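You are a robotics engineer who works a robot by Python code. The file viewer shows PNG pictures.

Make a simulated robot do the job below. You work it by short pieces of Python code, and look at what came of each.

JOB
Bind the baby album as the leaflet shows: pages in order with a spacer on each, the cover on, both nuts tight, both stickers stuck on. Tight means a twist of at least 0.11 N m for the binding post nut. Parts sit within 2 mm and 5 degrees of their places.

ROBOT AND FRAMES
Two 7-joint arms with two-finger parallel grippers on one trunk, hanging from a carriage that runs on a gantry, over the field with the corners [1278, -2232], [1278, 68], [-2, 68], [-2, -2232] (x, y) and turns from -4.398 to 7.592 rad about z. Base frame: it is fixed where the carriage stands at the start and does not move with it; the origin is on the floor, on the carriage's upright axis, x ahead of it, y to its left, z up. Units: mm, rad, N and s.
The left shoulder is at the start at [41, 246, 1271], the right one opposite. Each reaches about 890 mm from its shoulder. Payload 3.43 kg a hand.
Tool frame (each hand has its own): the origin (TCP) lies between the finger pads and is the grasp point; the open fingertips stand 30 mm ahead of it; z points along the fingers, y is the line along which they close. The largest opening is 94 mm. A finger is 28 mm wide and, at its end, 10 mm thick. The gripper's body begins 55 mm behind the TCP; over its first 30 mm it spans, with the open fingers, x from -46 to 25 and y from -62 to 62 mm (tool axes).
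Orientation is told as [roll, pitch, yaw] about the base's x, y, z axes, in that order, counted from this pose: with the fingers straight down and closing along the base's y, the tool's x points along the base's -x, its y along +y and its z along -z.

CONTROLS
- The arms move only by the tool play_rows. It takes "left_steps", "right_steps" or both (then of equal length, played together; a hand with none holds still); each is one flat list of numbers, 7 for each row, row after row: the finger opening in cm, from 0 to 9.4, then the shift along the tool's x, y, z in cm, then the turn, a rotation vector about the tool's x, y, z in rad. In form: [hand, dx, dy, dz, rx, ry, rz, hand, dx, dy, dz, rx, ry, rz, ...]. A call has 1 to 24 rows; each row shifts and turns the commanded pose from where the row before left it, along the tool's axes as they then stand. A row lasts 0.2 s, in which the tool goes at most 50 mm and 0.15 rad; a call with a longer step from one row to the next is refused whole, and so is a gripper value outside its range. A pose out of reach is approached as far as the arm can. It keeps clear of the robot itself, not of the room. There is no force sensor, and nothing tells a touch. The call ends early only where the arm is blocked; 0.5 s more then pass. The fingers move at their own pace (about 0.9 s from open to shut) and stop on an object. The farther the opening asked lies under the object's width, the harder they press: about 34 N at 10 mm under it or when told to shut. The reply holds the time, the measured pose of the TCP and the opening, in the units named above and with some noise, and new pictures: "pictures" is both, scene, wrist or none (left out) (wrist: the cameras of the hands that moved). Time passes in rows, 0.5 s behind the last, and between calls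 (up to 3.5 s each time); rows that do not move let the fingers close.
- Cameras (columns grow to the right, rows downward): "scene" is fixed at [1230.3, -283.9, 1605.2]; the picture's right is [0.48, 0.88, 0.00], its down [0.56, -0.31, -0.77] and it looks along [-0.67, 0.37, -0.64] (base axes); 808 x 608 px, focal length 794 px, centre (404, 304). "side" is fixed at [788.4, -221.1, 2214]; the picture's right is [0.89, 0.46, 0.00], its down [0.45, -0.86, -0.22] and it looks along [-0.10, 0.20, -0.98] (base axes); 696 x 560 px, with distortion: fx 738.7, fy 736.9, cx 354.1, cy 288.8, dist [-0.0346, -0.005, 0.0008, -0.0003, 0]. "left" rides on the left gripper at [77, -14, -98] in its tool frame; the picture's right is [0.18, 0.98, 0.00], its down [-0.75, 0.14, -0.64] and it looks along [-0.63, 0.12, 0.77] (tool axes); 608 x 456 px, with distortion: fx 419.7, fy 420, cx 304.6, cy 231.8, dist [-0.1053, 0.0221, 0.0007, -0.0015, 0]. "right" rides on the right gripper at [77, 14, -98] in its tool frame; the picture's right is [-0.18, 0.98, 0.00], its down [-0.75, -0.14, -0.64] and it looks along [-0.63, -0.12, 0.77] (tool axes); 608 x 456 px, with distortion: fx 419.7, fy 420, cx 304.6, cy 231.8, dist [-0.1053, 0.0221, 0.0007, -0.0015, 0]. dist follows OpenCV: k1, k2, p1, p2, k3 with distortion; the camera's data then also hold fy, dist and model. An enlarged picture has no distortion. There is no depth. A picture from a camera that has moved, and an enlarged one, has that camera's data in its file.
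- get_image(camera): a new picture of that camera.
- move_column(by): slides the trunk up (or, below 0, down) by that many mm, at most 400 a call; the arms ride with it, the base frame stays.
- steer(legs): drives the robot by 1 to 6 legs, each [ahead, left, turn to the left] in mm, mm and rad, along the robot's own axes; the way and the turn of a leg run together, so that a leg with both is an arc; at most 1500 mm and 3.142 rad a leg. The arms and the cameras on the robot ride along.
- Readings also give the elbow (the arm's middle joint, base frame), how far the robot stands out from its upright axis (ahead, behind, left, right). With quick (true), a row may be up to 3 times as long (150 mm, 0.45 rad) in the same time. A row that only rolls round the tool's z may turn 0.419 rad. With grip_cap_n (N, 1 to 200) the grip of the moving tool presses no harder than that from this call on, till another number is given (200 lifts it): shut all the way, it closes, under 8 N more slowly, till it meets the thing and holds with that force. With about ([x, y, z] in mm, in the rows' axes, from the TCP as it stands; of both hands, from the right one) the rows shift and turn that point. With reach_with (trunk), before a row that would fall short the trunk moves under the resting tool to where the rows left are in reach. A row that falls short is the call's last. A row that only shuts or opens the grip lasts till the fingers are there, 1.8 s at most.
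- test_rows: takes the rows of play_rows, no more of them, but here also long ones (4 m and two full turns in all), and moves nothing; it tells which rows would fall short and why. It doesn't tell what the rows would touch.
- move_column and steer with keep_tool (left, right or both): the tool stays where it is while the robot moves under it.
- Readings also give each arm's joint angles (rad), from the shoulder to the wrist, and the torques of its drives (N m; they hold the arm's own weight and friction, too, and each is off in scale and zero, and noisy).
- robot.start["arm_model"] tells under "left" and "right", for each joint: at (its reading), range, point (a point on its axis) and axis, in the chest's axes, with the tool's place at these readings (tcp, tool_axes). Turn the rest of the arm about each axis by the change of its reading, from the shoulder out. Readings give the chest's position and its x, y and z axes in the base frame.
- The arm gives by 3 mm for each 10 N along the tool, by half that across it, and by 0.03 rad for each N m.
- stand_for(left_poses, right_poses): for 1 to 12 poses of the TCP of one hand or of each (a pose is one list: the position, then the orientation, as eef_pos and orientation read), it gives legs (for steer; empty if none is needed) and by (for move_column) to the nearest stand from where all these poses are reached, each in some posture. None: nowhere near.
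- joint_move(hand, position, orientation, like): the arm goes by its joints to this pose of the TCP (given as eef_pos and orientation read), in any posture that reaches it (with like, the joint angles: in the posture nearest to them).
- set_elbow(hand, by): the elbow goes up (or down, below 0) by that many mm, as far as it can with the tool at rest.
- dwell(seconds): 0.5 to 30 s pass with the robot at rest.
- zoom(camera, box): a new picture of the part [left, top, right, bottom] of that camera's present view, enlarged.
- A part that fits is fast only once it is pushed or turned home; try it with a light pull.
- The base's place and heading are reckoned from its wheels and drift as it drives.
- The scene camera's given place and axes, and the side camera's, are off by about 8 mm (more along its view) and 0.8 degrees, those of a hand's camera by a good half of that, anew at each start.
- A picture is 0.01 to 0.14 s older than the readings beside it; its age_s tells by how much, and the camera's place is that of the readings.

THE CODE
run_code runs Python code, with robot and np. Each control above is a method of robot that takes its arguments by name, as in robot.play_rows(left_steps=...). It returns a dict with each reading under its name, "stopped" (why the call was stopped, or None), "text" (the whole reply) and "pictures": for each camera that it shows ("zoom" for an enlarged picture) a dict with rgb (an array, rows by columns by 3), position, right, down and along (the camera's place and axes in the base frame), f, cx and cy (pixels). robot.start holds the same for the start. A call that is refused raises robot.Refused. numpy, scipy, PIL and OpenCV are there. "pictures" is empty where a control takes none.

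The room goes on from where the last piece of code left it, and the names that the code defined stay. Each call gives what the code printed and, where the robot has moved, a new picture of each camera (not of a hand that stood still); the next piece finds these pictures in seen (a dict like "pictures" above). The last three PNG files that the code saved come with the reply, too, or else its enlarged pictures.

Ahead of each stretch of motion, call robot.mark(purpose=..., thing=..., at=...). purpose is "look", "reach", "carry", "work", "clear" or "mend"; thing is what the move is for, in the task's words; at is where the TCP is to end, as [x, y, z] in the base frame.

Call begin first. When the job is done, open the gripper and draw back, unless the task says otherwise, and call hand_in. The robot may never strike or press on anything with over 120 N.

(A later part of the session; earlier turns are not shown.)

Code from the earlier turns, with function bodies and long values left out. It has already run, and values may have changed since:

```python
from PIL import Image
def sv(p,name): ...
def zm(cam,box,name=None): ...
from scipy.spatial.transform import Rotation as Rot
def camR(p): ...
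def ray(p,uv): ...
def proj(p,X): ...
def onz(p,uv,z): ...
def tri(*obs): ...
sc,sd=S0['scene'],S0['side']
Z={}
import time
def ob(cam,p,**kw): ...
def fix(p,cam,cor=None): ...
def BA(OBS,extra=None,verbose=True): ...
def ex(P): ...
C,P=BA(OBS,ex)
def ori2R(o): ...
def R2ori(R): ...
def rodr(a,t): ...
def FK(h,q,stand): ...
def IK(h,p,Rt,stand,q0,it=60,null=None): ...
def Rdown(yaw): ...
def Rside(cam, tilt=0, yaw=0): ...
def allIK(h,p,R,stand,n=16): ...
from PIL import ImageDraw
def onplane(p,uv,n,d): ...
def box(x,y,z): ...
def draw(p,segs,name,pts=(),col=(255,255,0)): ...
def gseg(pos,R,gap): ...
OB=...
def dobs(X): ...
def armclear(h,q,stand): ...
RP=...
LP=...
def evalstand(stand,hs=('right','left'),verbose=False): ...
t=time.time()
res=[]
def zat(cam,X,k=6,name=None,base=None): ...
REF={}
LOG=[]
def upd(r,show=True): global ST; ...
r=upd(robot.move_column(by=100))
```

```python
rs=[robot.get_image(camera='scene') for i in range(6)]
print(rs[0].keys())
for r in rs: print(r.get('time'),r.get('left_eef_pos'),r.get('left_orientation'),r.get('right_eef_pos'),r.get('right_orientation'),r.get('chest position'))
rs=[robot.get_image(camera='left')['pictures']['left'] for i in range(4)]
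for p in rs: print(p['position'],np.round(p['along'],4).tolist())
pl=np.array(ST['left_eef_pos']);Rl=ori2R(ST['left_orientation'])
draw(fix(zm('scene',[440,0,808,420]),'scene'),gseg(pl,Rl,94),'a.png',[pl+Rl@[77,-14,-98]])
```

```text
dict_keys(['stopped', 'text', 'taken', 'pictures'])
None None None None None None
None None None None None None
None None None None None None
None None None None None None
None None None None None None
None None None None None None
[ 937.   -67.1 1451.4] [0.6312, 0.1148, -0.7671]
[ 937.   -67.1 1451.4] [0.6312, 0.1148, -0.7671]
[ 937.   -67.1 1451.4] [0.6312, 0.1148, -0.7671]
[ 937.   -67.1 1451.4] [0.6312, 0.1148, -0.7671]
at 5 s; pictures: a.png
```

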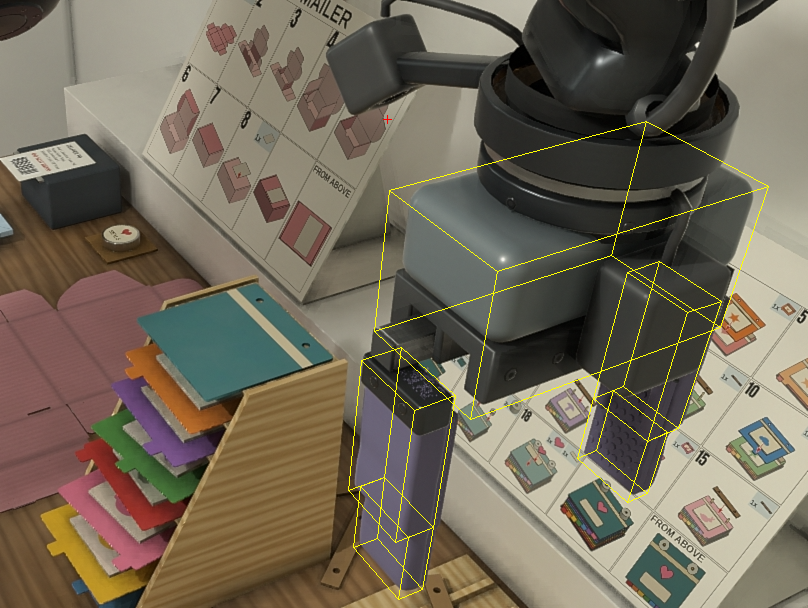

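```python
from scipy.spatial.transform import Slerp
def pose(h): return np.array(ST[h+'_eef_pos'],float),ori2R(ST[h+'_orientation'])
GR={'left':94.,'right':94.}
def rv(R): return Rot.from_matrix(R).as_rotvec()
def ex3(v): return Rot.from_rotvec(v).as_matrix()
def plan(h,wps,v=42,w=0.135,blend=25,ease=True,start=None,n=None):
    """wps: list of (pos,R or None,grip or None[,speed]); returns poses per row"""
    p,R=start if start is not None else pose(h);g=GR[h];K=[(p,R,g)];T=[0]
    for wp in wps:
        p2=np.array(wp[0],float) if wp[0] is not None else p;R2=wp[1] if wp[1] is not None else R;g2=wp[2] if wp[2] is not None else g
        vv=wp[3] if len(wp)>3 else v
        d=rv(R.T@R2);lim=w
        if np.linalg.norm(p2-p)<1e-6 and np.linalg.norm(d[:2])<1e-4: lim=max(w,0.0)
        T.append(T[-1]+max(np.linalg.norm(p2-p)/vv,np.linalg.norm(d)/lim,1e-3));K.append((p2,R2,g2));p,R,g=p2,R2,g2
    T=np.array(T);PP=np.array([k[0] for k in K]);GG=np.array([k[2] for k in K]);sl=Slerp(T,Rot.from_matrix([k[1] for k in K]))
    tot=T[-1];ramp=min(2.0,tot) if ease else 0
    N=n or max(1,int(np.ceil(tot+ramp)))
    u=np.linspace(0,1,2001);a=min(0.5,ramp/(tot+ramp)) if ramp>0 else 1e-6
    vel=np.minimum(1,np.minimum(u,1-u)/a+1e-9);s=np.r_[0,np.cumsum((vel[1:]+vel[:-1])/2)];s/=s[-1]
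    ts=np.interp(np.arange(1,N+1)/N,u,s)*tot;out=[]
    def P_(t): return np.array([np.interp(t,T,PP[:,i]) for i in range(3)])
    for t in ts:
        t=min(t,tot);hw=min(blend/v,t,tot-t)
        pp=np.mean([P_(x) for x in np.linspace(t-hw,t+hw,7)],0) if hw>1e-6 else P_(t)
        out.append((pp,sl([t]).as_matrix()[0],float(np.interp(t,T,GG))))
    return out
def torows(start,poses):
    p,R=start;rows=[]
    for p2,R2,g in poses:
        rows.append([round(g/10,3),*(R.T@(p2-p)/10),*rv(R.T@R2)]);p,R=p2,R2
    return np.array(rows)
def play(h,poses,start=None,pictures=None,show=True,**kw):
    rows=torows(start if start is not None else pose(h),poses)
    nch=int(np.ceil(len(rows)/24))
    for ch in np.array_split(rows,nch):
        a={h+'_steps':[float(x) for x in ch.ravel()]};a.update(kw)
        if pictures: a['pictures']=pictures
        r=upd(robot.play_rows(**a),False);GR[h]=ch[-1,0]*10
        if r['stopped']: print('STOPPED',r['stopped'],r['text']);break
    if show:
        p,R=pose(h);print(h,'t',r['time'],'rows',len(rows),'pos',p,'err',p-poses[-1][0],'rot err deg',np.degrees(rv(R@poses[-1][1].T)),'gap',r[h+'_finger_gap'],'q',r[h+'_joint angles'],'elbow',r[h+'_elbow'],'chest',r['chest position'])
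    return r
def test(h,poses,start=None):
    rows=torows(start if start is not None else pose(h),poses)
    if len(rows)>24: rows=torows(start if start is not None else pose(h),[poses[i] for i in np.unique(np.linspace(0,len(poses)-1,24).round().astype(int))])
    return robot.test_rows(**{h+'_steps':[float(x) for x in rows.ravel()]})['text']
def go(h,wps,pictures=None,grip_cap_n=None,**kw):
    ps=plan(h,wps,**kw);ex_={'grip_cap_n':grip_cap_n} if grip_cap_n else {}
    return play(h,ps,start=kw.get('start'),pictures=pictures,**ex_)
RS=Rside(-1)
ps=plan('right',[((600,-260,975),RS,14),((510,-160,917),RS,14),((510,-80,917),RS,14,30)],v=46)
print(len(ps),test('right',ps))
rows=torows(pose('right'),ps);print(np.linalg.norm(rows[:,1:4],axis=1).max(),np.linalg.norm(rows[:,4:],axis=1).max())
```

```text
20 every row is in reach
4.482052407668497 0.13153849457288005
at 5 s; pictures: scene, side
```

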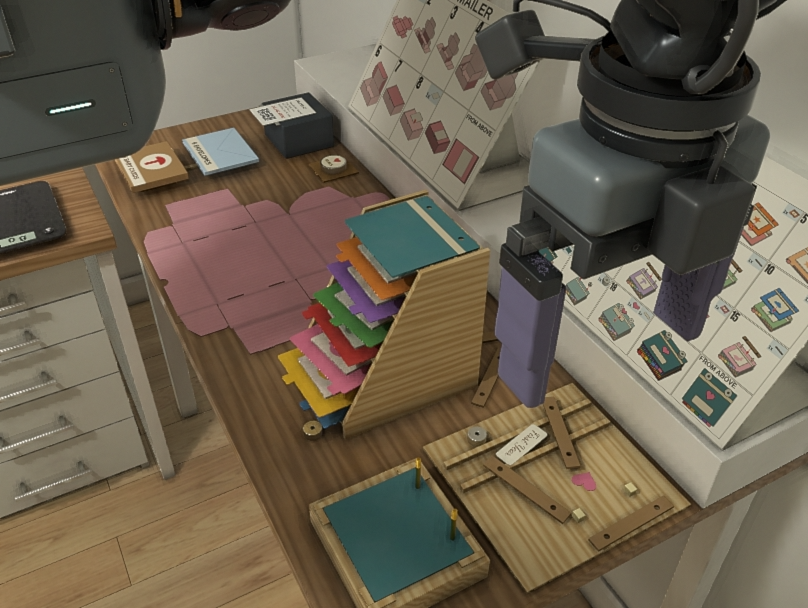

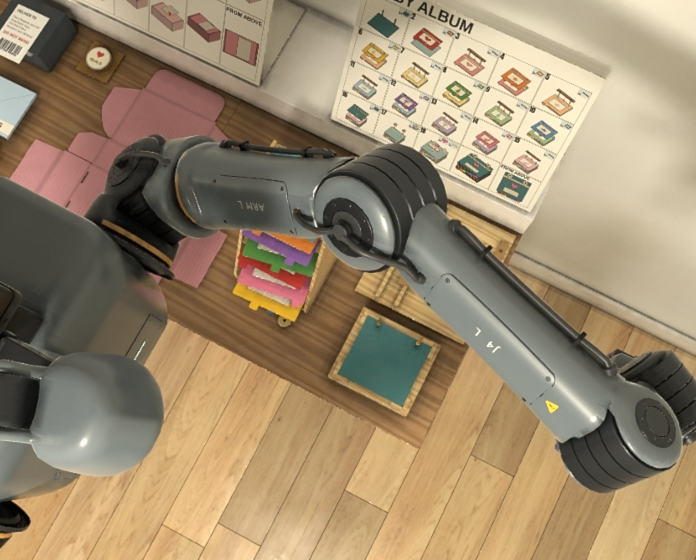

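```python
robot.mark(purpose='reach',thing='red page',at=[510,-24,917])
ps=plan('right',[((600,-270,975),RS,14),((510,-170,917),RS,14),((510,-85,917),RS,14,30)],v=46)
r=play('right',ps)
p,R=pose('right')
draw(fix(zat('scene',(510,-50,917),4),'scene'),gseg(p,R,14),'a.png')
draw(fix(zat('side',(510,-70,917),4),'side'),gseg(p,R,14),'b.png')
```

```text
right t 9.0 rows 20 pos [510.  -83.7 917.1] err [0.  1.3 0.1] rot err deg [0.07 0.06 0.11] gap 13.7 q [0.457, 0.22, -2.033, 1.578, 0.457, 0.215, 2.025] elbow [577.8, -590.8, 1061.0] chest [403.5, -298.4, 1370.3]
at 9 s; pictures: scene, right, side, a.png, b.png
```

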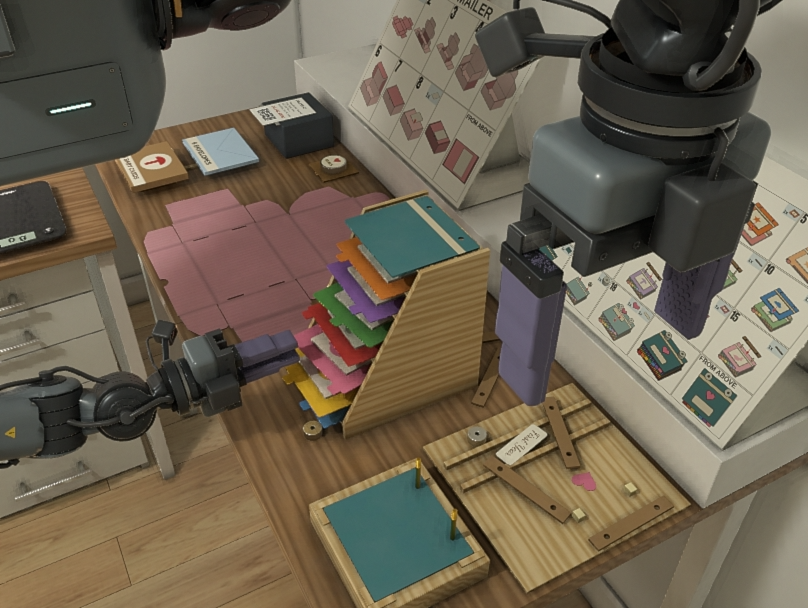

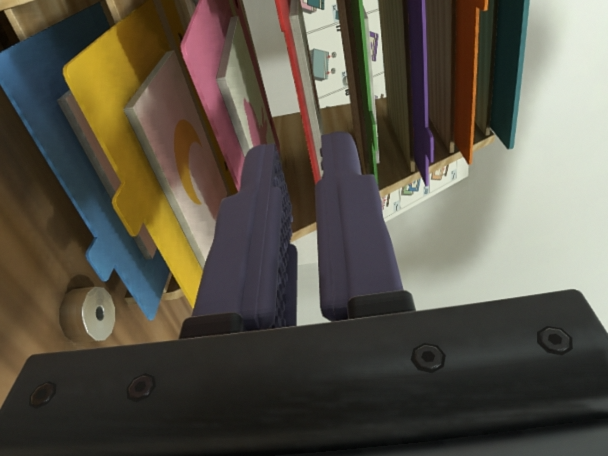

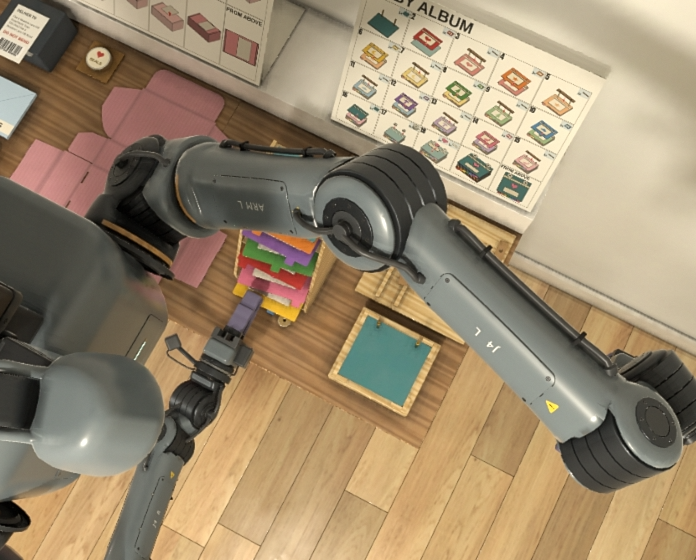

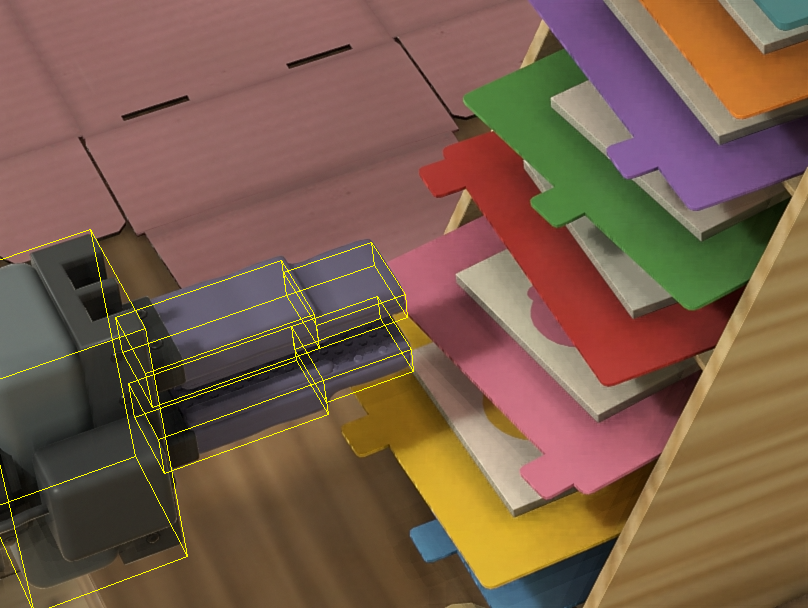

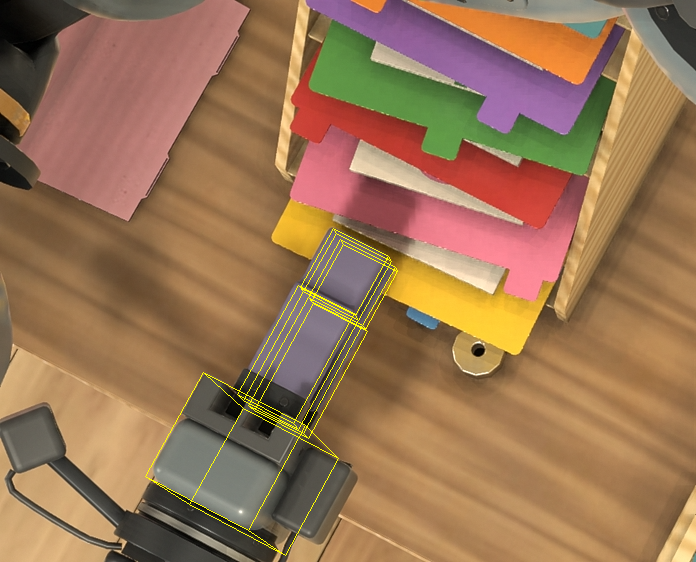

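```python
p,R=pose('right')
Z['r1']=zm('right',[200,0,540,255])
q=fix(Z['r1'],'right')
draw(q,gseg(p,R,13.7)[12:36]+[(np.array([445,-9,917.]),np.array([575,-9,917.]))],'a.png',[P[k] for k in ['redFR','greenFR','puFR','orFR','covFR','pinktabR']])
Z['r1b']=zm('right',[0,0,304,340])
draw(fix(Z['r1b'],'right'),[],'b.png',[P[k] for k in ['yFR','bluetabL','bluetabR','nut2top','yphotoFR','rackRbot']])
sv(Z['r1'],'c.png')
```

```text
at 9 s; pictures: a.png, b.png, c.png
```

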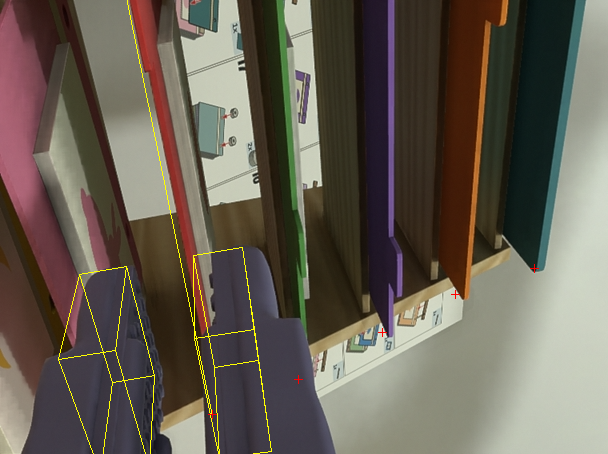

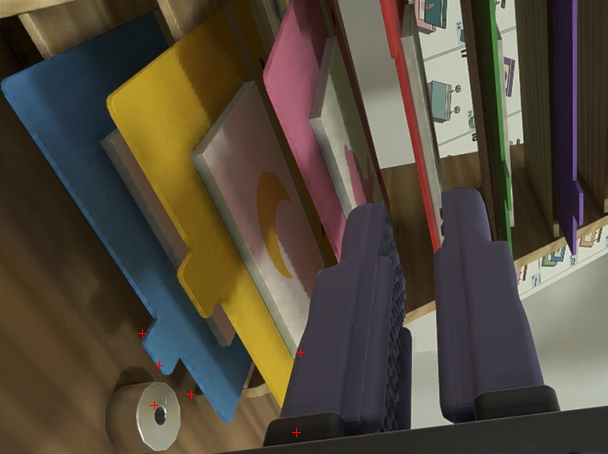

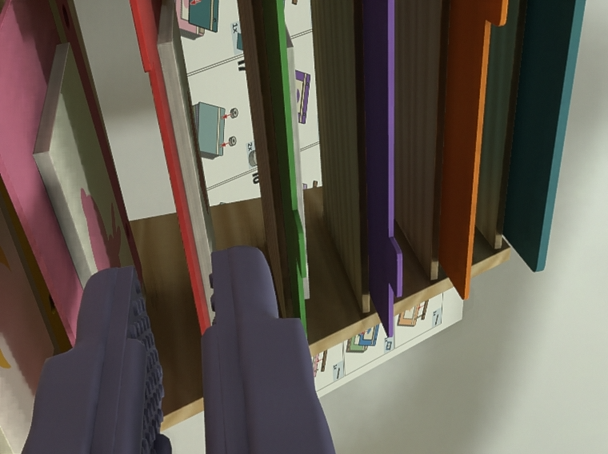

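```python
ps=plan('right',[((510,-23.5,917.2),RS,14)],v=25)
ps+=[(ps[-1][0],RS,0)]
r=play('right',ps)
p,R=pose('right')
zat('scene',(510,-10,917),5,'a.png');zm('right',[200,0,440,240],'b.png')
```

```text
right t 10.8 rows 6 pos [511.  -25.5 917.7] err [ 1.  -2.   0.5] rot err deg [0.07 0.06 0.11] gap 0.3 q [0.424, 0.065, -1.991, 1.431, 0.422, 0.195, 2.053] elbow [569.9, -538.6, 1055.3] chest [403.5, -298.5, 1371.0]
at 11 s; pictures: scene, right, side, a.png, b.png
```

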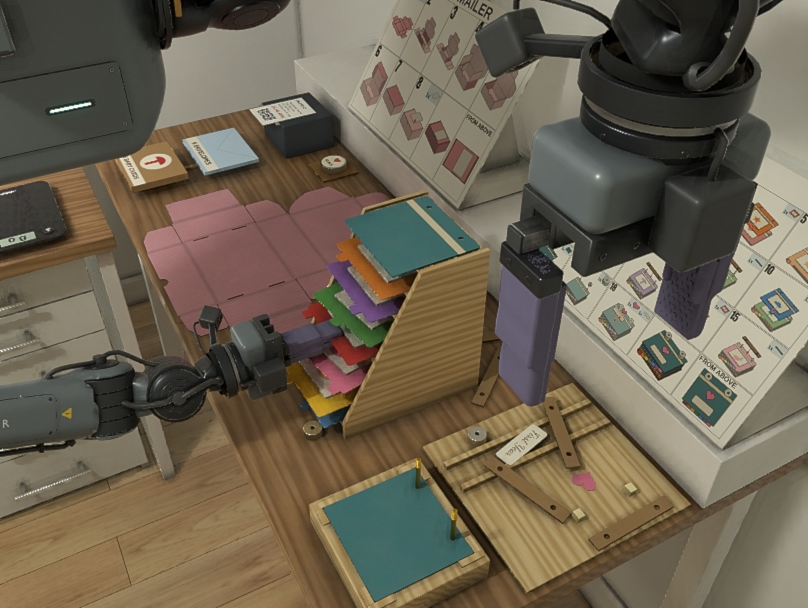

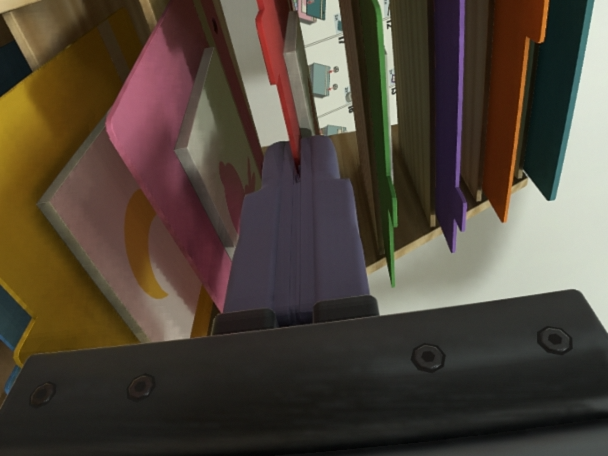

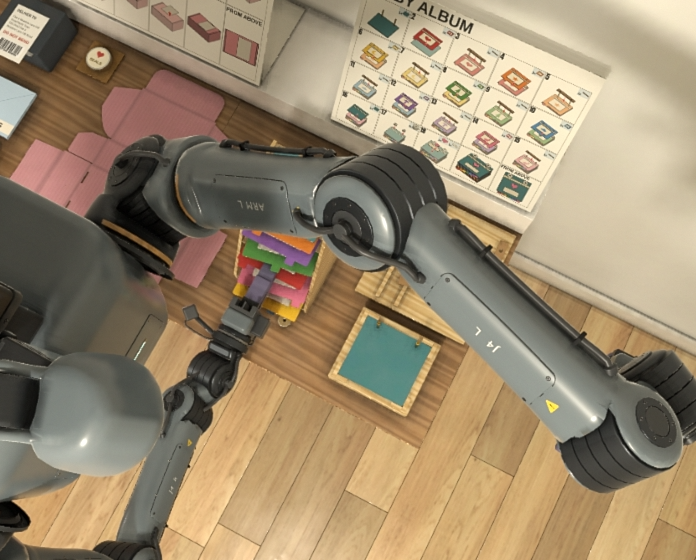

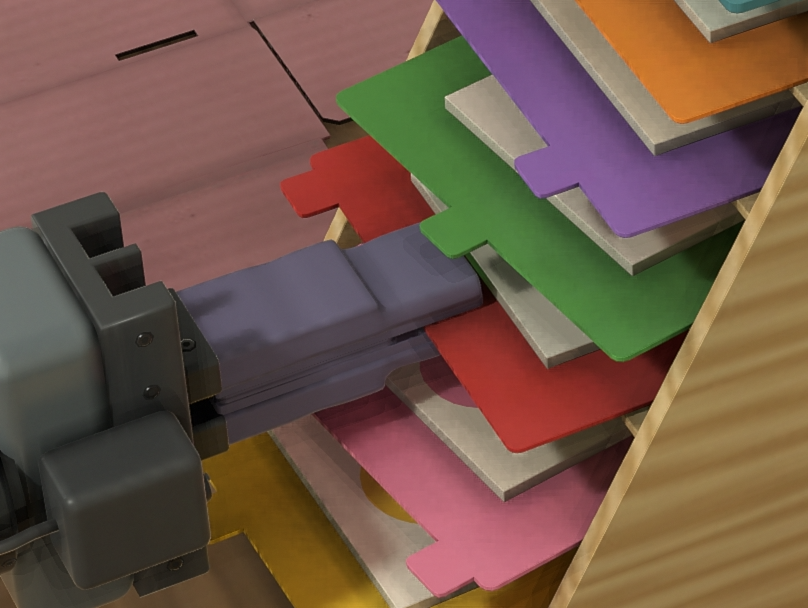

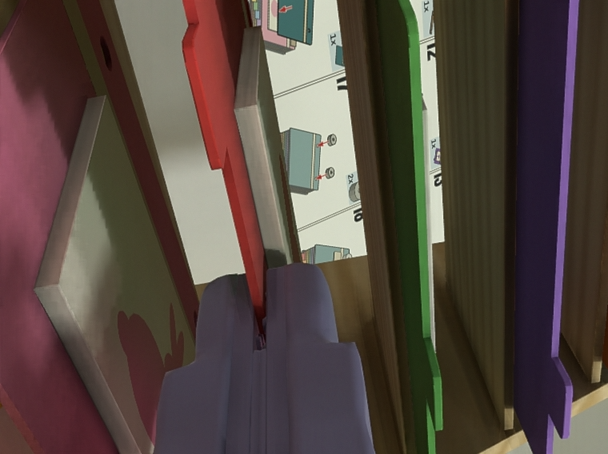

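```python
CMD={'right':(np.array([510.2,-24.8,917.3]),RS.copy()),'left':(np.array([1013.6,-52.0,1354.0]),ori2R([0.001,0.001,-0.004]))}
_play=play
def play(h,poses,start=None,pictures=None,show=True,**kw):
    r=_play(h,poses,start=start if start is not None else CMD[h],pictures=pictures,show=show,**kw)
    CMD[h]=(poses[-1][0].copy(),poses[-1][1].copy()) if not r['stopped'] else pose(h)
    return r
_plan=plan
def plan(h,wps,start=None,**kw): return _plan(h,wps,start=start if start is not None else CMD[h],**kw)
def hold(ps,g,n=1): return ps+[(ps[-1][0],ps[-1][1],g)]*n
def test(h,poses):
    if len(poses)>24: poses=[poses[i] for i in np.unique(np.linspace(0,len(poses)-1,24).round().astype(int))]
    return robot.test_rows(**{h+'_steps':[float(x) for x in torows(CMD[h],poses).ravel()]})['text']
robot.mark(purpose='carry',thing='red page',at=[766,-117,850])
ps=plan('right',[((510,-40,919),RS,0,25),((510,-150,920),RS,0,32),((700,-135,918),RS,0),((766,-117,912),RS,0,30)],v=42,blend=20)
r=play('right',ps)
A=zat('scene',(766,8,895),6,'a.png');B=zat('side',(766,-30,900),5,'b.png')
```

```text
right t 13.9 rows 13 pos [ 764.8 -116.3  911.9] err [-1.2  0.7 -0.1] rot err deg [0.07 0.06 0.11] gap 0.3 q [0.731, 0.204, -1.822, 1.204, 0.286, 0.562, 2.405] elbow [662.6, -584.4, 1114.5] chest [403.4, -298.6, 1370.8]
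at 14 s; pictures: scene, right, side, a.png, b.png
```

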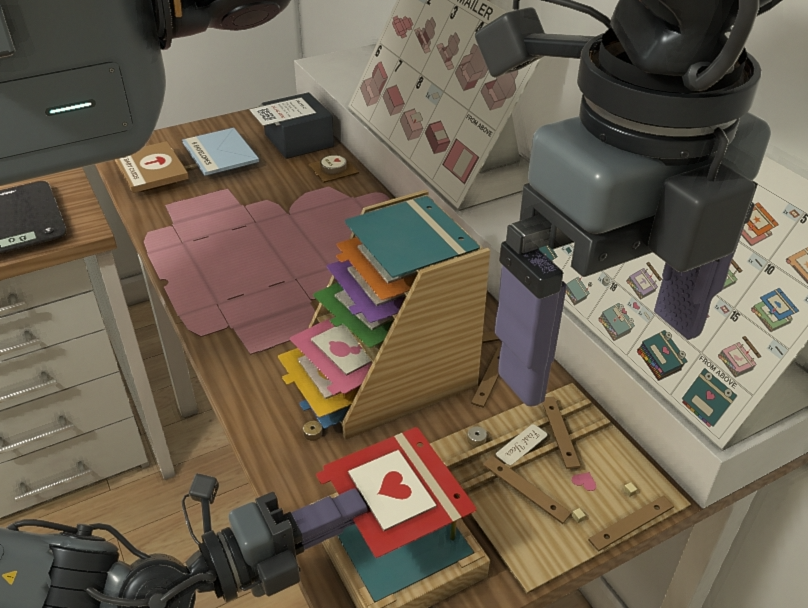

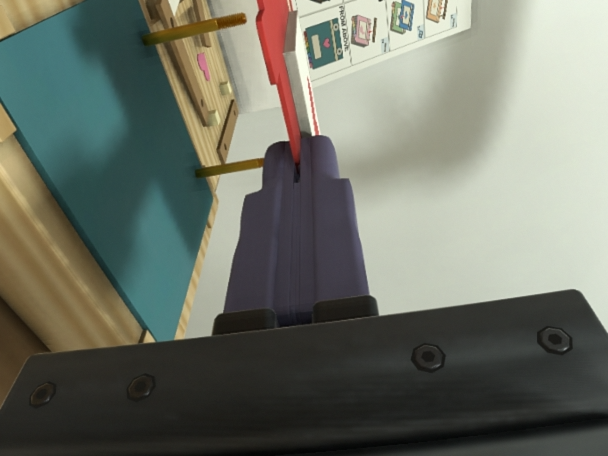

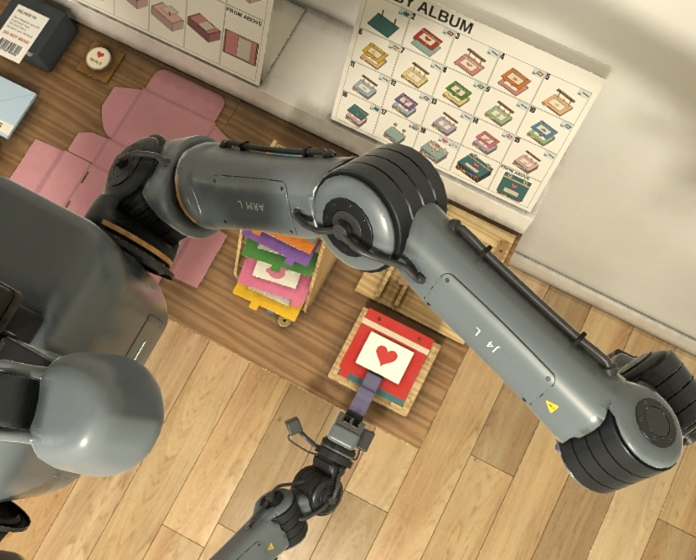

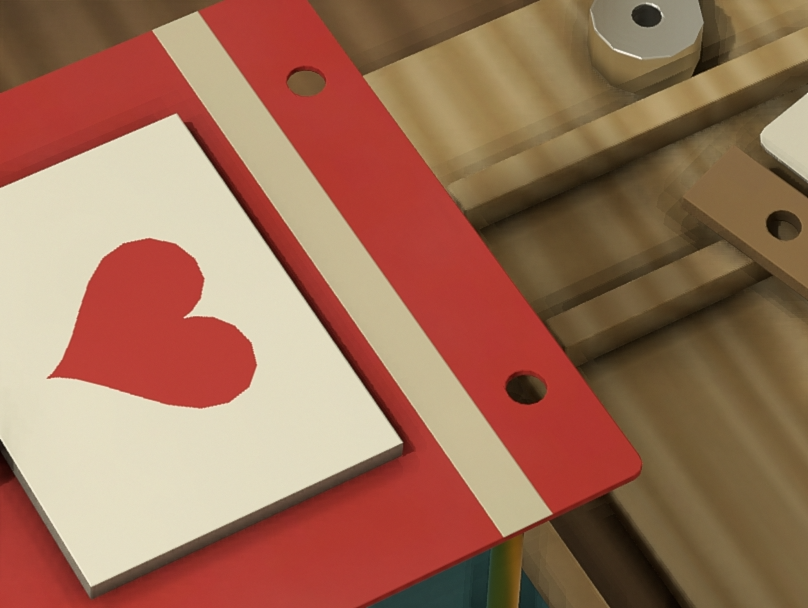

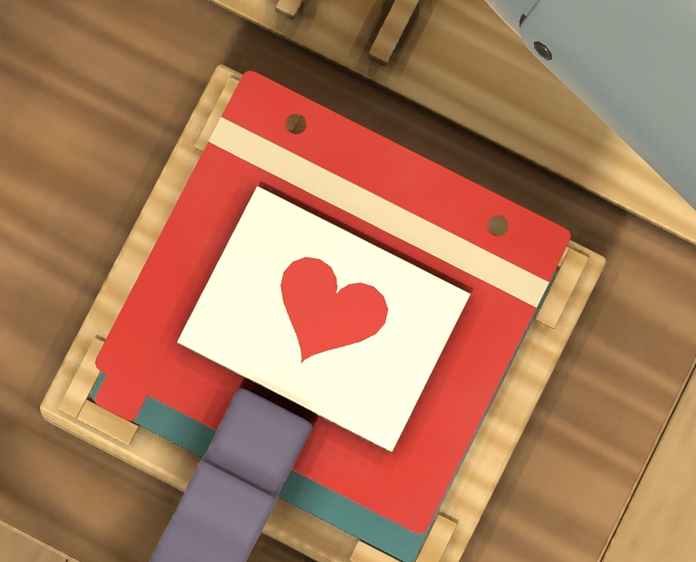

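```python
from scipy import ndimage as ndi
def smooth(p,s=0.9): return ndi.gaussian_filter(np.sqrt(np.asarray(p['rgb'],float)+4)*12,(s,s,0))
def samp(I,uv):
    sh=uv.shape[:-1];u=uv.reshape(-1,2)-0.5
    return np.stack([ndi.map_coordinates(I[...,c],[u[:,1],u[:,0]],order=1,mode='nearest') for c in range(3)],-1).reshape(*sh,3)
def circ(X,r,R=np.eye(3),n=48):
    a=np.arange(n)*2*np.pi/n;N=np.c_[np.cos(a),np.sin(a),0*a]@R.T
    return X+r*N,N
def findcirc(q,X,r,rad=20,R=np.eye(3),I=None):
    I=smooth(q) if I is None else I
    Pw,N=circ(np.array(X,float),r,R);u=proj(q,Pw);c0=proj(q,X)
    t=np.roll(u,-1,0)-np.roll(u,1,0);n=np.c_[t[:,1],-t[:,0]];n/=np.linalg.norm(n,axis=1)[:,None]
    def score(D):
        uu=u[None]+D[:,None]
        return np.sqrt(np.linalg.norm(samp(I,uu+n*0.9)-samp(I,uu-n*0.9),axis=-1)).mean(1)
    g=np.arange(-rad,rad+1,1.);D=np.array(np.meshgrid(g,g)).reshape(2,-1).T;s=score(D);d=D[s.argmax()]
    g=np.arange(-1,1.01,0.125);D=d+np.array(np.meshgrid(g,g)).reshape(2,-1).T;s=score(D)
    return c0+D[s.argmax()],s.max()
def crop(q,uv,w=40,k=4,curves=(),pts=()):
    x0,y0=int(round(uv[0]-w)),int(round(uv[1]-w))
    im=Image.fromarray(np.asarray(q['rgb']).astype(np.uint8)).crop((x0,y0,x0+2*w,y0+2*w)).resize((int(2*w*k),int(2*w*k)),Image.BICUBIC);d=ImageDraw.Draw(im)
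    for c in curves:
        for a in (np.atleast_2d(c)-[x0,y0])*k: d.ellipse([a[0]-1,a[1]-1,a[0]+0.5,a[1]+0.5],fill=(0,255,255))
    for a in pts:
        a=(np.array(a)-[x0,y0])*k;d.line([(a[0]-5,a[1]),(a[0]+5,a[1])],fill=(255,0,255));d.line([(a[0],a[1]-5),(a[0],a[1]+5)],fill=(255,0,255))
    return im
def tile(ims,name,cols=4):
    w=max(i.size[0] for i in ims);h=max(i.size[1] for i in ims);rows=(len(ims)+cols-1)//cols
    T=Image.new('RGB',(w*min(cols,len(ims)),h*rows))
    for i,im in enumerate(ims): T.paste(im,((i%cols)*w,(i//cols)*h))
    T.save(name)
qa,qb=fix(A,'scene'),fix(B,'side')
h1=tri((qa,(306,81)),(qb,(296,123)));h2=tri((qa,(526,387)),(qb,(498,225)));print(h1,h2)
for r_ in [3.3,3.5,3.7,3.9]:
    print(r_,[np.round(findcirc(q,h[0],r_,6)[1],2) for h in (h1,h2) for q in (qa,qb)])
ims=[]
for X in [P['p1top'],P['p2top']]:
    for cam in ['scene','side']:
        q=fix(REF['posts',cam],cam);ims.append(crop(q,proj(q,X)+[0,15],40,4,[proj(q,circ(X-[0,0,1],2.9,n=24)[0]),proj(q,circ(X-[0,0,14],2.9,n=24)[0])],[proj(q,X)]))
tile(ims,'a.png',2)
```

```text
(array([724.27,  10.45, 913.7 ]), [0.1, 0.1]) (array([804.63,  10.63, 913.91]), [0.1, 0.1])
3.3 [np.float64(4.4), np.float64(4.81), np.float64(5.45), np.float64(4.28)]
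3.5 [np.float64(4.26), np.float64(5.27), np.float64(5.42), np.float64(4.61)]
3.7 [np.float64(4.55), np.float64(5.41), np.float64(5.89), np.float64(4.71)]
3.9 [np.float64(4.33), np.float64(5.15), np.float64(5.11), np.float64(4.52)]
at 14 s; pictures: a.png
```

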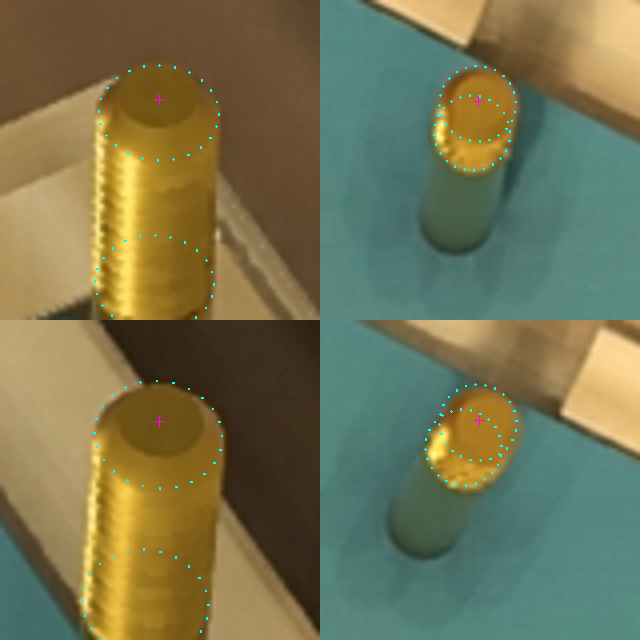

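```python
POST=[]
for X,d1,d2 in [(P['p1top'],(-0.25,-1),(0,0.3)),(P['p2top'],(0.6,-0.2),(0.5,0.6))]:
    qa_,qb_=fix(REF['posts','scene'],'scene'),fix(REF['posts','side'],'side')
    Y,e=tri((qa_,proj(qa_,X)+d1),(qb_,proj(qb_,X)+d2));POST.append(Y);print(Y,e)
POST=np.array(POST);PC=POST.mean(0)
def holes(pred,r=3.7,rad=22,name='a.png',cams=('scene','side'),pics=None):
    pred=np.array(pred,float);Q=pics or {c:fix(zat(c,pred.mean(0),6),c) for c in cams};I={c:smooth(Q[c]) for c in Q};out=[];ims=[]
    for X in pred:
        f={c:findcirc(Q[c],X,r,rad,I=I[c]) for c in Q}
        Y,e=tri(*[(Q[c],f[c][0]) for c in Q]);out.append(Y);print('  hole',Y,e,[round(f[c][1],1) for c in Q])
        for c in Q: ims.append(crop(Q[c],f[c][0],32,2.5,[proj(Q[c],circ(Y,r,n=20)[0])]))
    tile(ims,name);return np.array(out)
def offs(H):
    d=PC-H.mean(0);a=H[1]-H[0];b=POST[1]-POST[0];yaw=np.arctan2(b[1],b[0])-np.arctan2(a[1],a[0])
    print('  to posts',d,'yaw deg',round(np.degrees(yaw),2),'dz between holes',round(a[2],2),'dist',round(np.linalg.norm(a),2));return d,yaw
def pagepred(h='right',off=None):
    p,R=CMD[h];o=np.array([0,0.8,127.]) if off is None else off
    return [p+R@(o+[40,0,0]),p+R@(o-[40,0,0])]
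H=holes(pagepred());offs(H)
p,R=CMD['right'];print((H.mean(0)-p)@R)
```

```text
[725.76   7.93 891.5 ] [0.0, 0.0]
[805.9    8.21 891.33] [0.1, 0.1]
  hole [724.58  10.14 914.17] [0.1, 0.1] [np.float64(4.6), np.float64(5.3)]
  hole [804.8   10.41 914.12] [0.1, 0.1] [np.float64(5.9), np.float64(4.7)]
  to posts [  1.14  -2.21 -22.73] yaw deg 0.0 dz between holes -0.05 dist 80.22
[  1.31   2.15 127.27]
at 14 s; pictures: a.png
```

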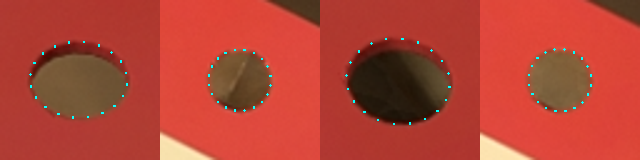

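```python
def corrected(h,H,dz=0):
    d,yaw=offs(H);p,R=CMD[h];c=H.mean(0);Rz=rodr([0,0,1],yaw)
    return c+Rz@(p-c)+[d[0],d[1],dz],Rz@R
p2,R2=corrected('right',H,-18.5)
r=play('right',plan('right',[(p2,R2,0)],v=12),pictures='none')
H=holes(pagepred(off=np.array([1.3,2.15,127.3])),rad=10);offs(H)
```

```text
to posts [  1.14  -2.21 -22.73] yaw deg 0.0 dz between holes -0.05 dist 80.22
right t 15.2 rows 4 pos [ 766.4 -121.2  893.1] err [-0.75 -1.99 -0.4 ] rot err deg [0.07 0.06 0.11] gap 0.3 q [0.698, 0.18, -1.813, 1.122, 0.288, 0.618, 2.395] elbow [654.4, -579.5, 1105.8] chest [403.5, -298.5, 1370.8]
  hole [725.     6.48 894.14] [0.1, 0.1] [np.float64(5.8), np.float64(7.4)]
  hole [805.18   6.75 893.95] [0.1, 0.1] [np.float64(5.8), np.float64(7.5)]
  to posts [ 0.74  1.45 -2.63] yaw deg 0.0 dz between holes -0.19 dist 80.18
at 15 s; pictures: scene, right, side, a.png
```

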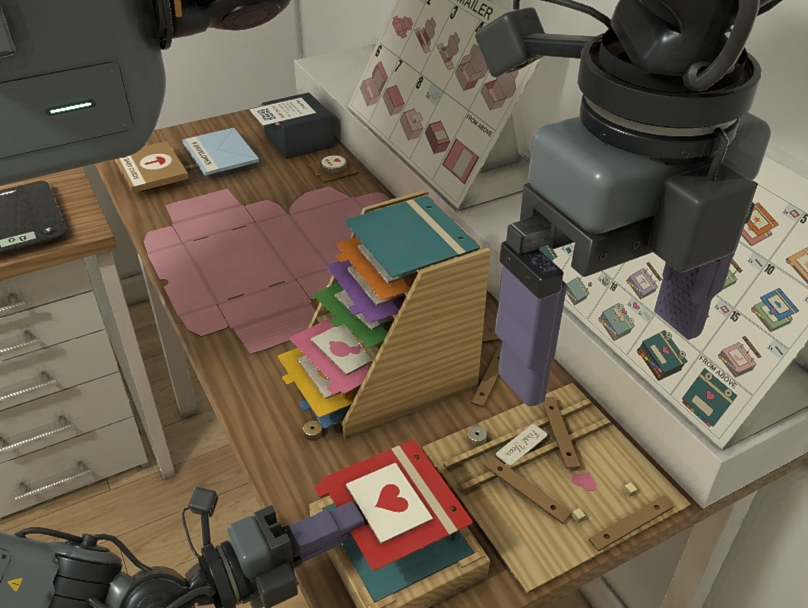

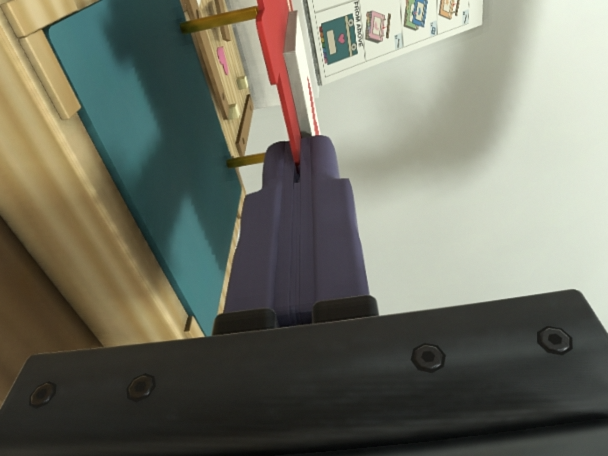

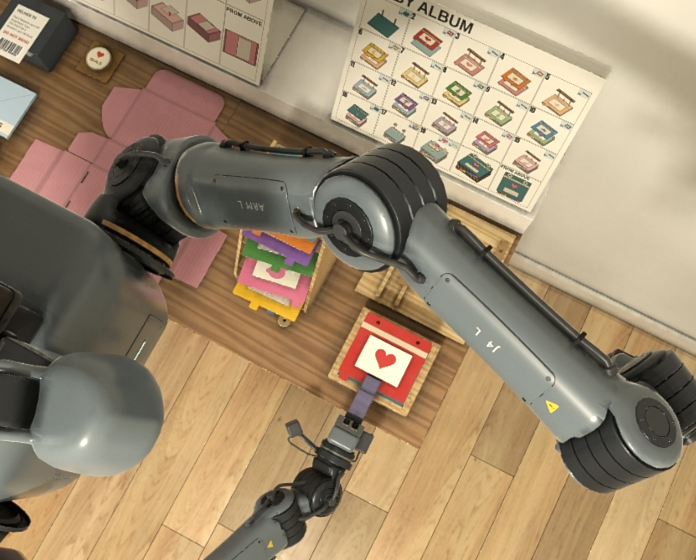

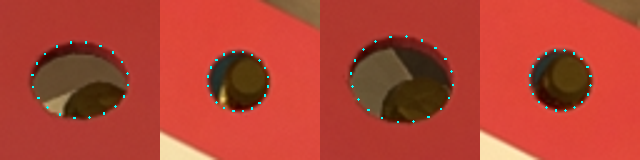

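```python
H=holes(pagepred(off=np.array([1.3,2.15,127.3])),rad=12);offs(H)
print(CMD['right'][0]); print(robot.get_image(camera='right')['pictures']['right']['position']-CMD['right'][1]@[77,14,-98])
```

```text
hole [725.     6.48 894.14] [0.1, 0.1] [np.float64(5.8), np.float64(7.4)]
  hole [805.18   6.75 893.95] [0.1, 0.1] [np.float64(5.8), np.float64(7.5)]
  to posts [ 0.74  1.45 -2.63] yaw deg 0.0 dz between holes -0.19 dist 80.18
[ 767.15 -119.21  893.5 ]
[ 766.89 -119.19  893.4 ]
at 15 s; pictures: a.png
```

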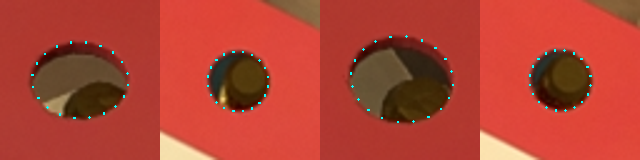

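```python
p2,R2=corrected('right',H,0)
ps=[(p2,R2,0),(p2-[0,0,1],R2,0),(p2-[0,0,4],R2,0),(p2-[0,0,7],R2,0)]
r=play('right',ps,pictures='none')
H=holes(pagepred(off=np.array([1.3,1.5,127.3])),rad=10);offs(H)
```

```text
to posts [ 0.74  1.45 -2.63] yaw deg 0.0 dz between holes -0.19 dist 80.18
right t 16.2 rows 4 pos [ 767.6 -118.4  885.1] err [-0.29 -0.64 -1.4 ] rot err deg [0.13 0.06 0.11] gap 0.3 q [0.686, 0.162, -1.806, 1.08, 0.286, 0.642, 2.393] elbow [654.7, -572.2, 1102.5] chest [403.4, -298.5, 1370.8]
  hole [726.6    7.18 887.96] [0.1, 0.1] [np.float64(4.7), np.float64(6.1)]
  hole [806.79   7.38 887.87] [0.1, 0.1] [np.float64(4.7), np.float64(6.0)]
  to posts [-0.86  0.78  3.5 ] yaw deg 0.06 dz between holes -0.09 dist 80.2
at 16 s; pictures: scene, right, side, a.png
```

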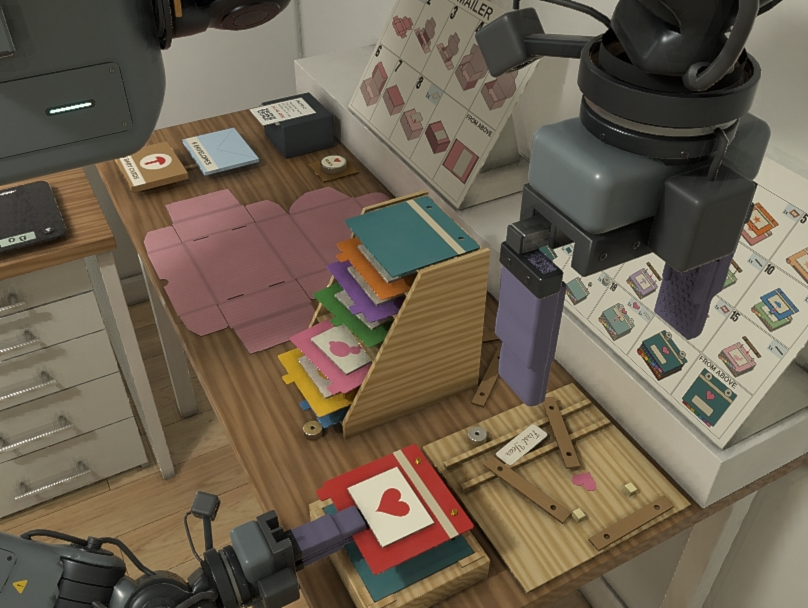

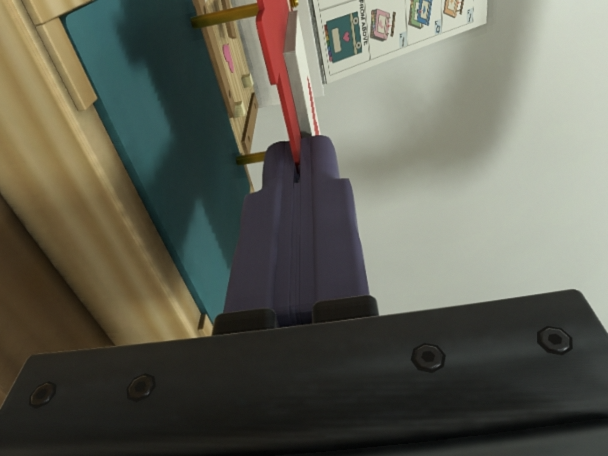

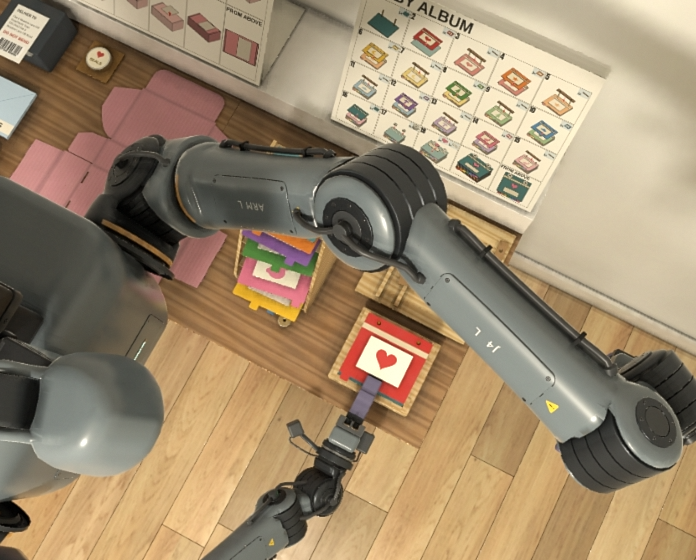

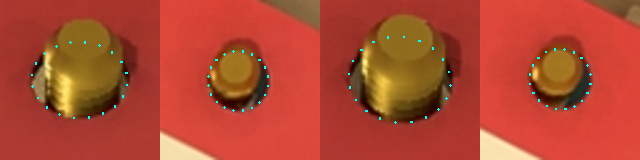

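```python
def lower_page(H,ztop,tilt,gain=0.6,v=14):
    p,R=CMD['right'];c=H.mean(0);d=PC-c;d[2]=0;d*=gain
    dz=ztop-c[2];n=int(np.ceil(abs(dz)/v))+2;ps=[]
    for i in range(1,n+1):
        u=i/n;s=u*u*(3-2*u)*0.6+0.4*u;Rt=rodr([1,0,0],-tilt*s)
        ps.append((c+Rt@(p-c)+d*min(1,2.5*u)+[0,0,dz*s],Rt@R,0))
    return ps
r=play('right',lower_page(H,837.5+5.5,np.radians(5)),pictures='none')
H=holes(pagepred(off=np.array([1.0,1.5,127.3])),rad=10);offs(H)
zat('scene',(766,-70,845),4.5,'b.png')
```

```text
right t 17.9 rows 6 pos [ 765.5 -117.3  853.5] err [-1.87 -0.37  1.01] rot err deg [ 0.08  0.06 -0.06] gap 0.3 q [0.674, 0.126, -1.824, 1.005, 0.239, 0.616, 2.368] elbow [649.9, -560.4, 1099.9] chest [403.5, -298.5, 1370.8]
  hole [724.63   8.13 843.66] [0.4, 0.4] [np.float64(3.5), np.float64(4.9)]
  hole [804.86   8.42 843.49] [0.6, 0.6] [np.float64(3.3), np.float64(5.3)]
  to posts [ 1.08 -0.2  47.84] yaw deg -0.01 dz between holes -0.17 dist 80.23
at 18 s; pictures: scene, right, side, a.png, b.png
```

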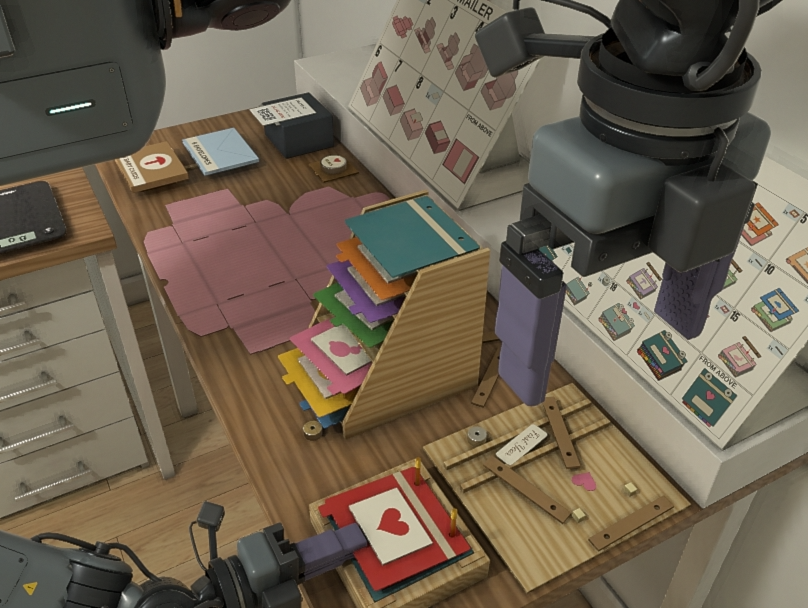

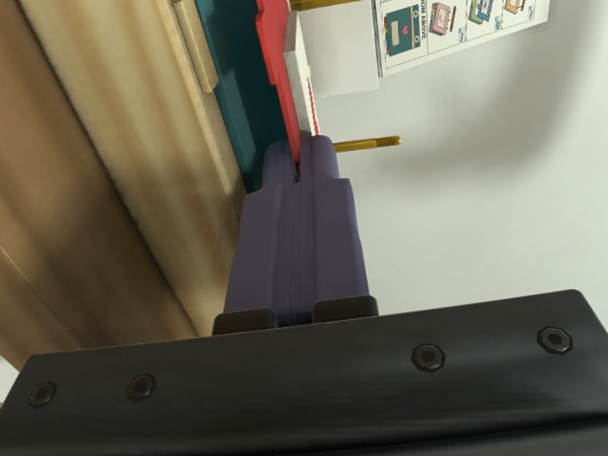

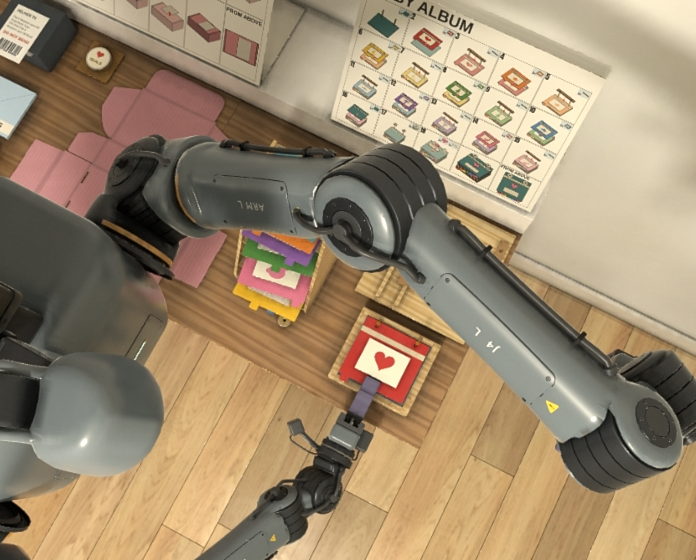

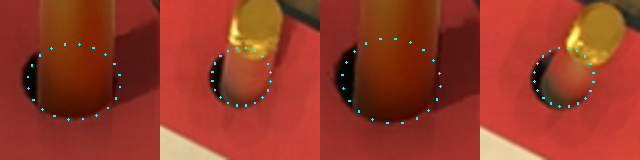

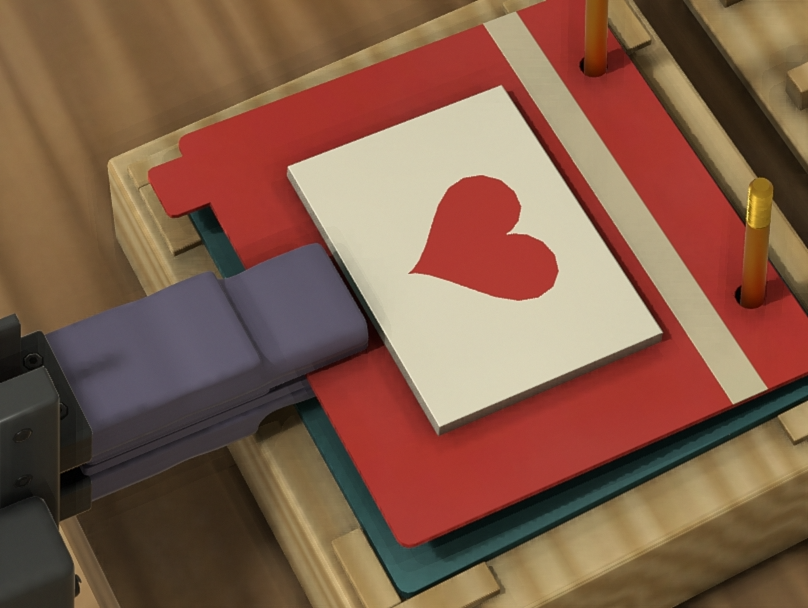

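```python
def release_page(nextpos,nextR,thing,grasp_at,via=None,g=14):
    p,R=CMD['right']
    robot.mark(purpose='clear',thing=CUR,at=[float(x) for x in (p+[0,-45,2]).round()])
    ps=[(p+[0,0,0.5],R,5),(p+[0,0,0.5],R,5),(p+[0,0,0.5],R,5),(p+[0,-4,0.5],R,5),(p+[0,-12,0.5],R,5),(p+[0,-24,0.5],R,5),(p+[0,-42,2],R,5)]
    play('right',ps,pictures='none')
    if nextpos is None: return
    robot.mark(purpose='reach',thing=thing,at=[float(x) for x in grasp_at])
    return play('right',plan('right',(via or [])+[(nextpos,nextR,g,32)],v=44,blend=30),pictures='none')
CUR='red page'
r=release_page((510,-20,1007),RS,'orange page',(510,25,1007),via=[((680,-160,920),RS,14),((530,-110,1000),RS,14)])
zat('scene',(766,-40,850),4,'a.png');zat('side',(766,-40,850),5,'b.png')
```

```text
right t 20.0 rows 7 pos [ 767.1 -157.3  854.8] err [-0.27  1.63  0.31] rot err deg [-0.03  0.06 -0.06] gap 4.8 q [0.7, 0.23, -1.859, 1.096, 0.279, 0.627, 2.388] elbow [652.5, -592.8, 1110.1] chest [403.5, -298.4, 1371.0]
right t 22.7 rows 12 pos [ 509.7  -19.  1005.4] err [-0.3  1.  -1.6] rot err deg [ 0.07  0.11 -0.34] gap 13.7 q [0.506, 0.098, -1.967, 1.721, 0.394, -0.042, 2.021] elbow [594.9, -553.9, 1067.7] chest [403.4, -298.5, 1371.1]
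at 23 s; pictures: scene, right, side, a.png, b.png
```

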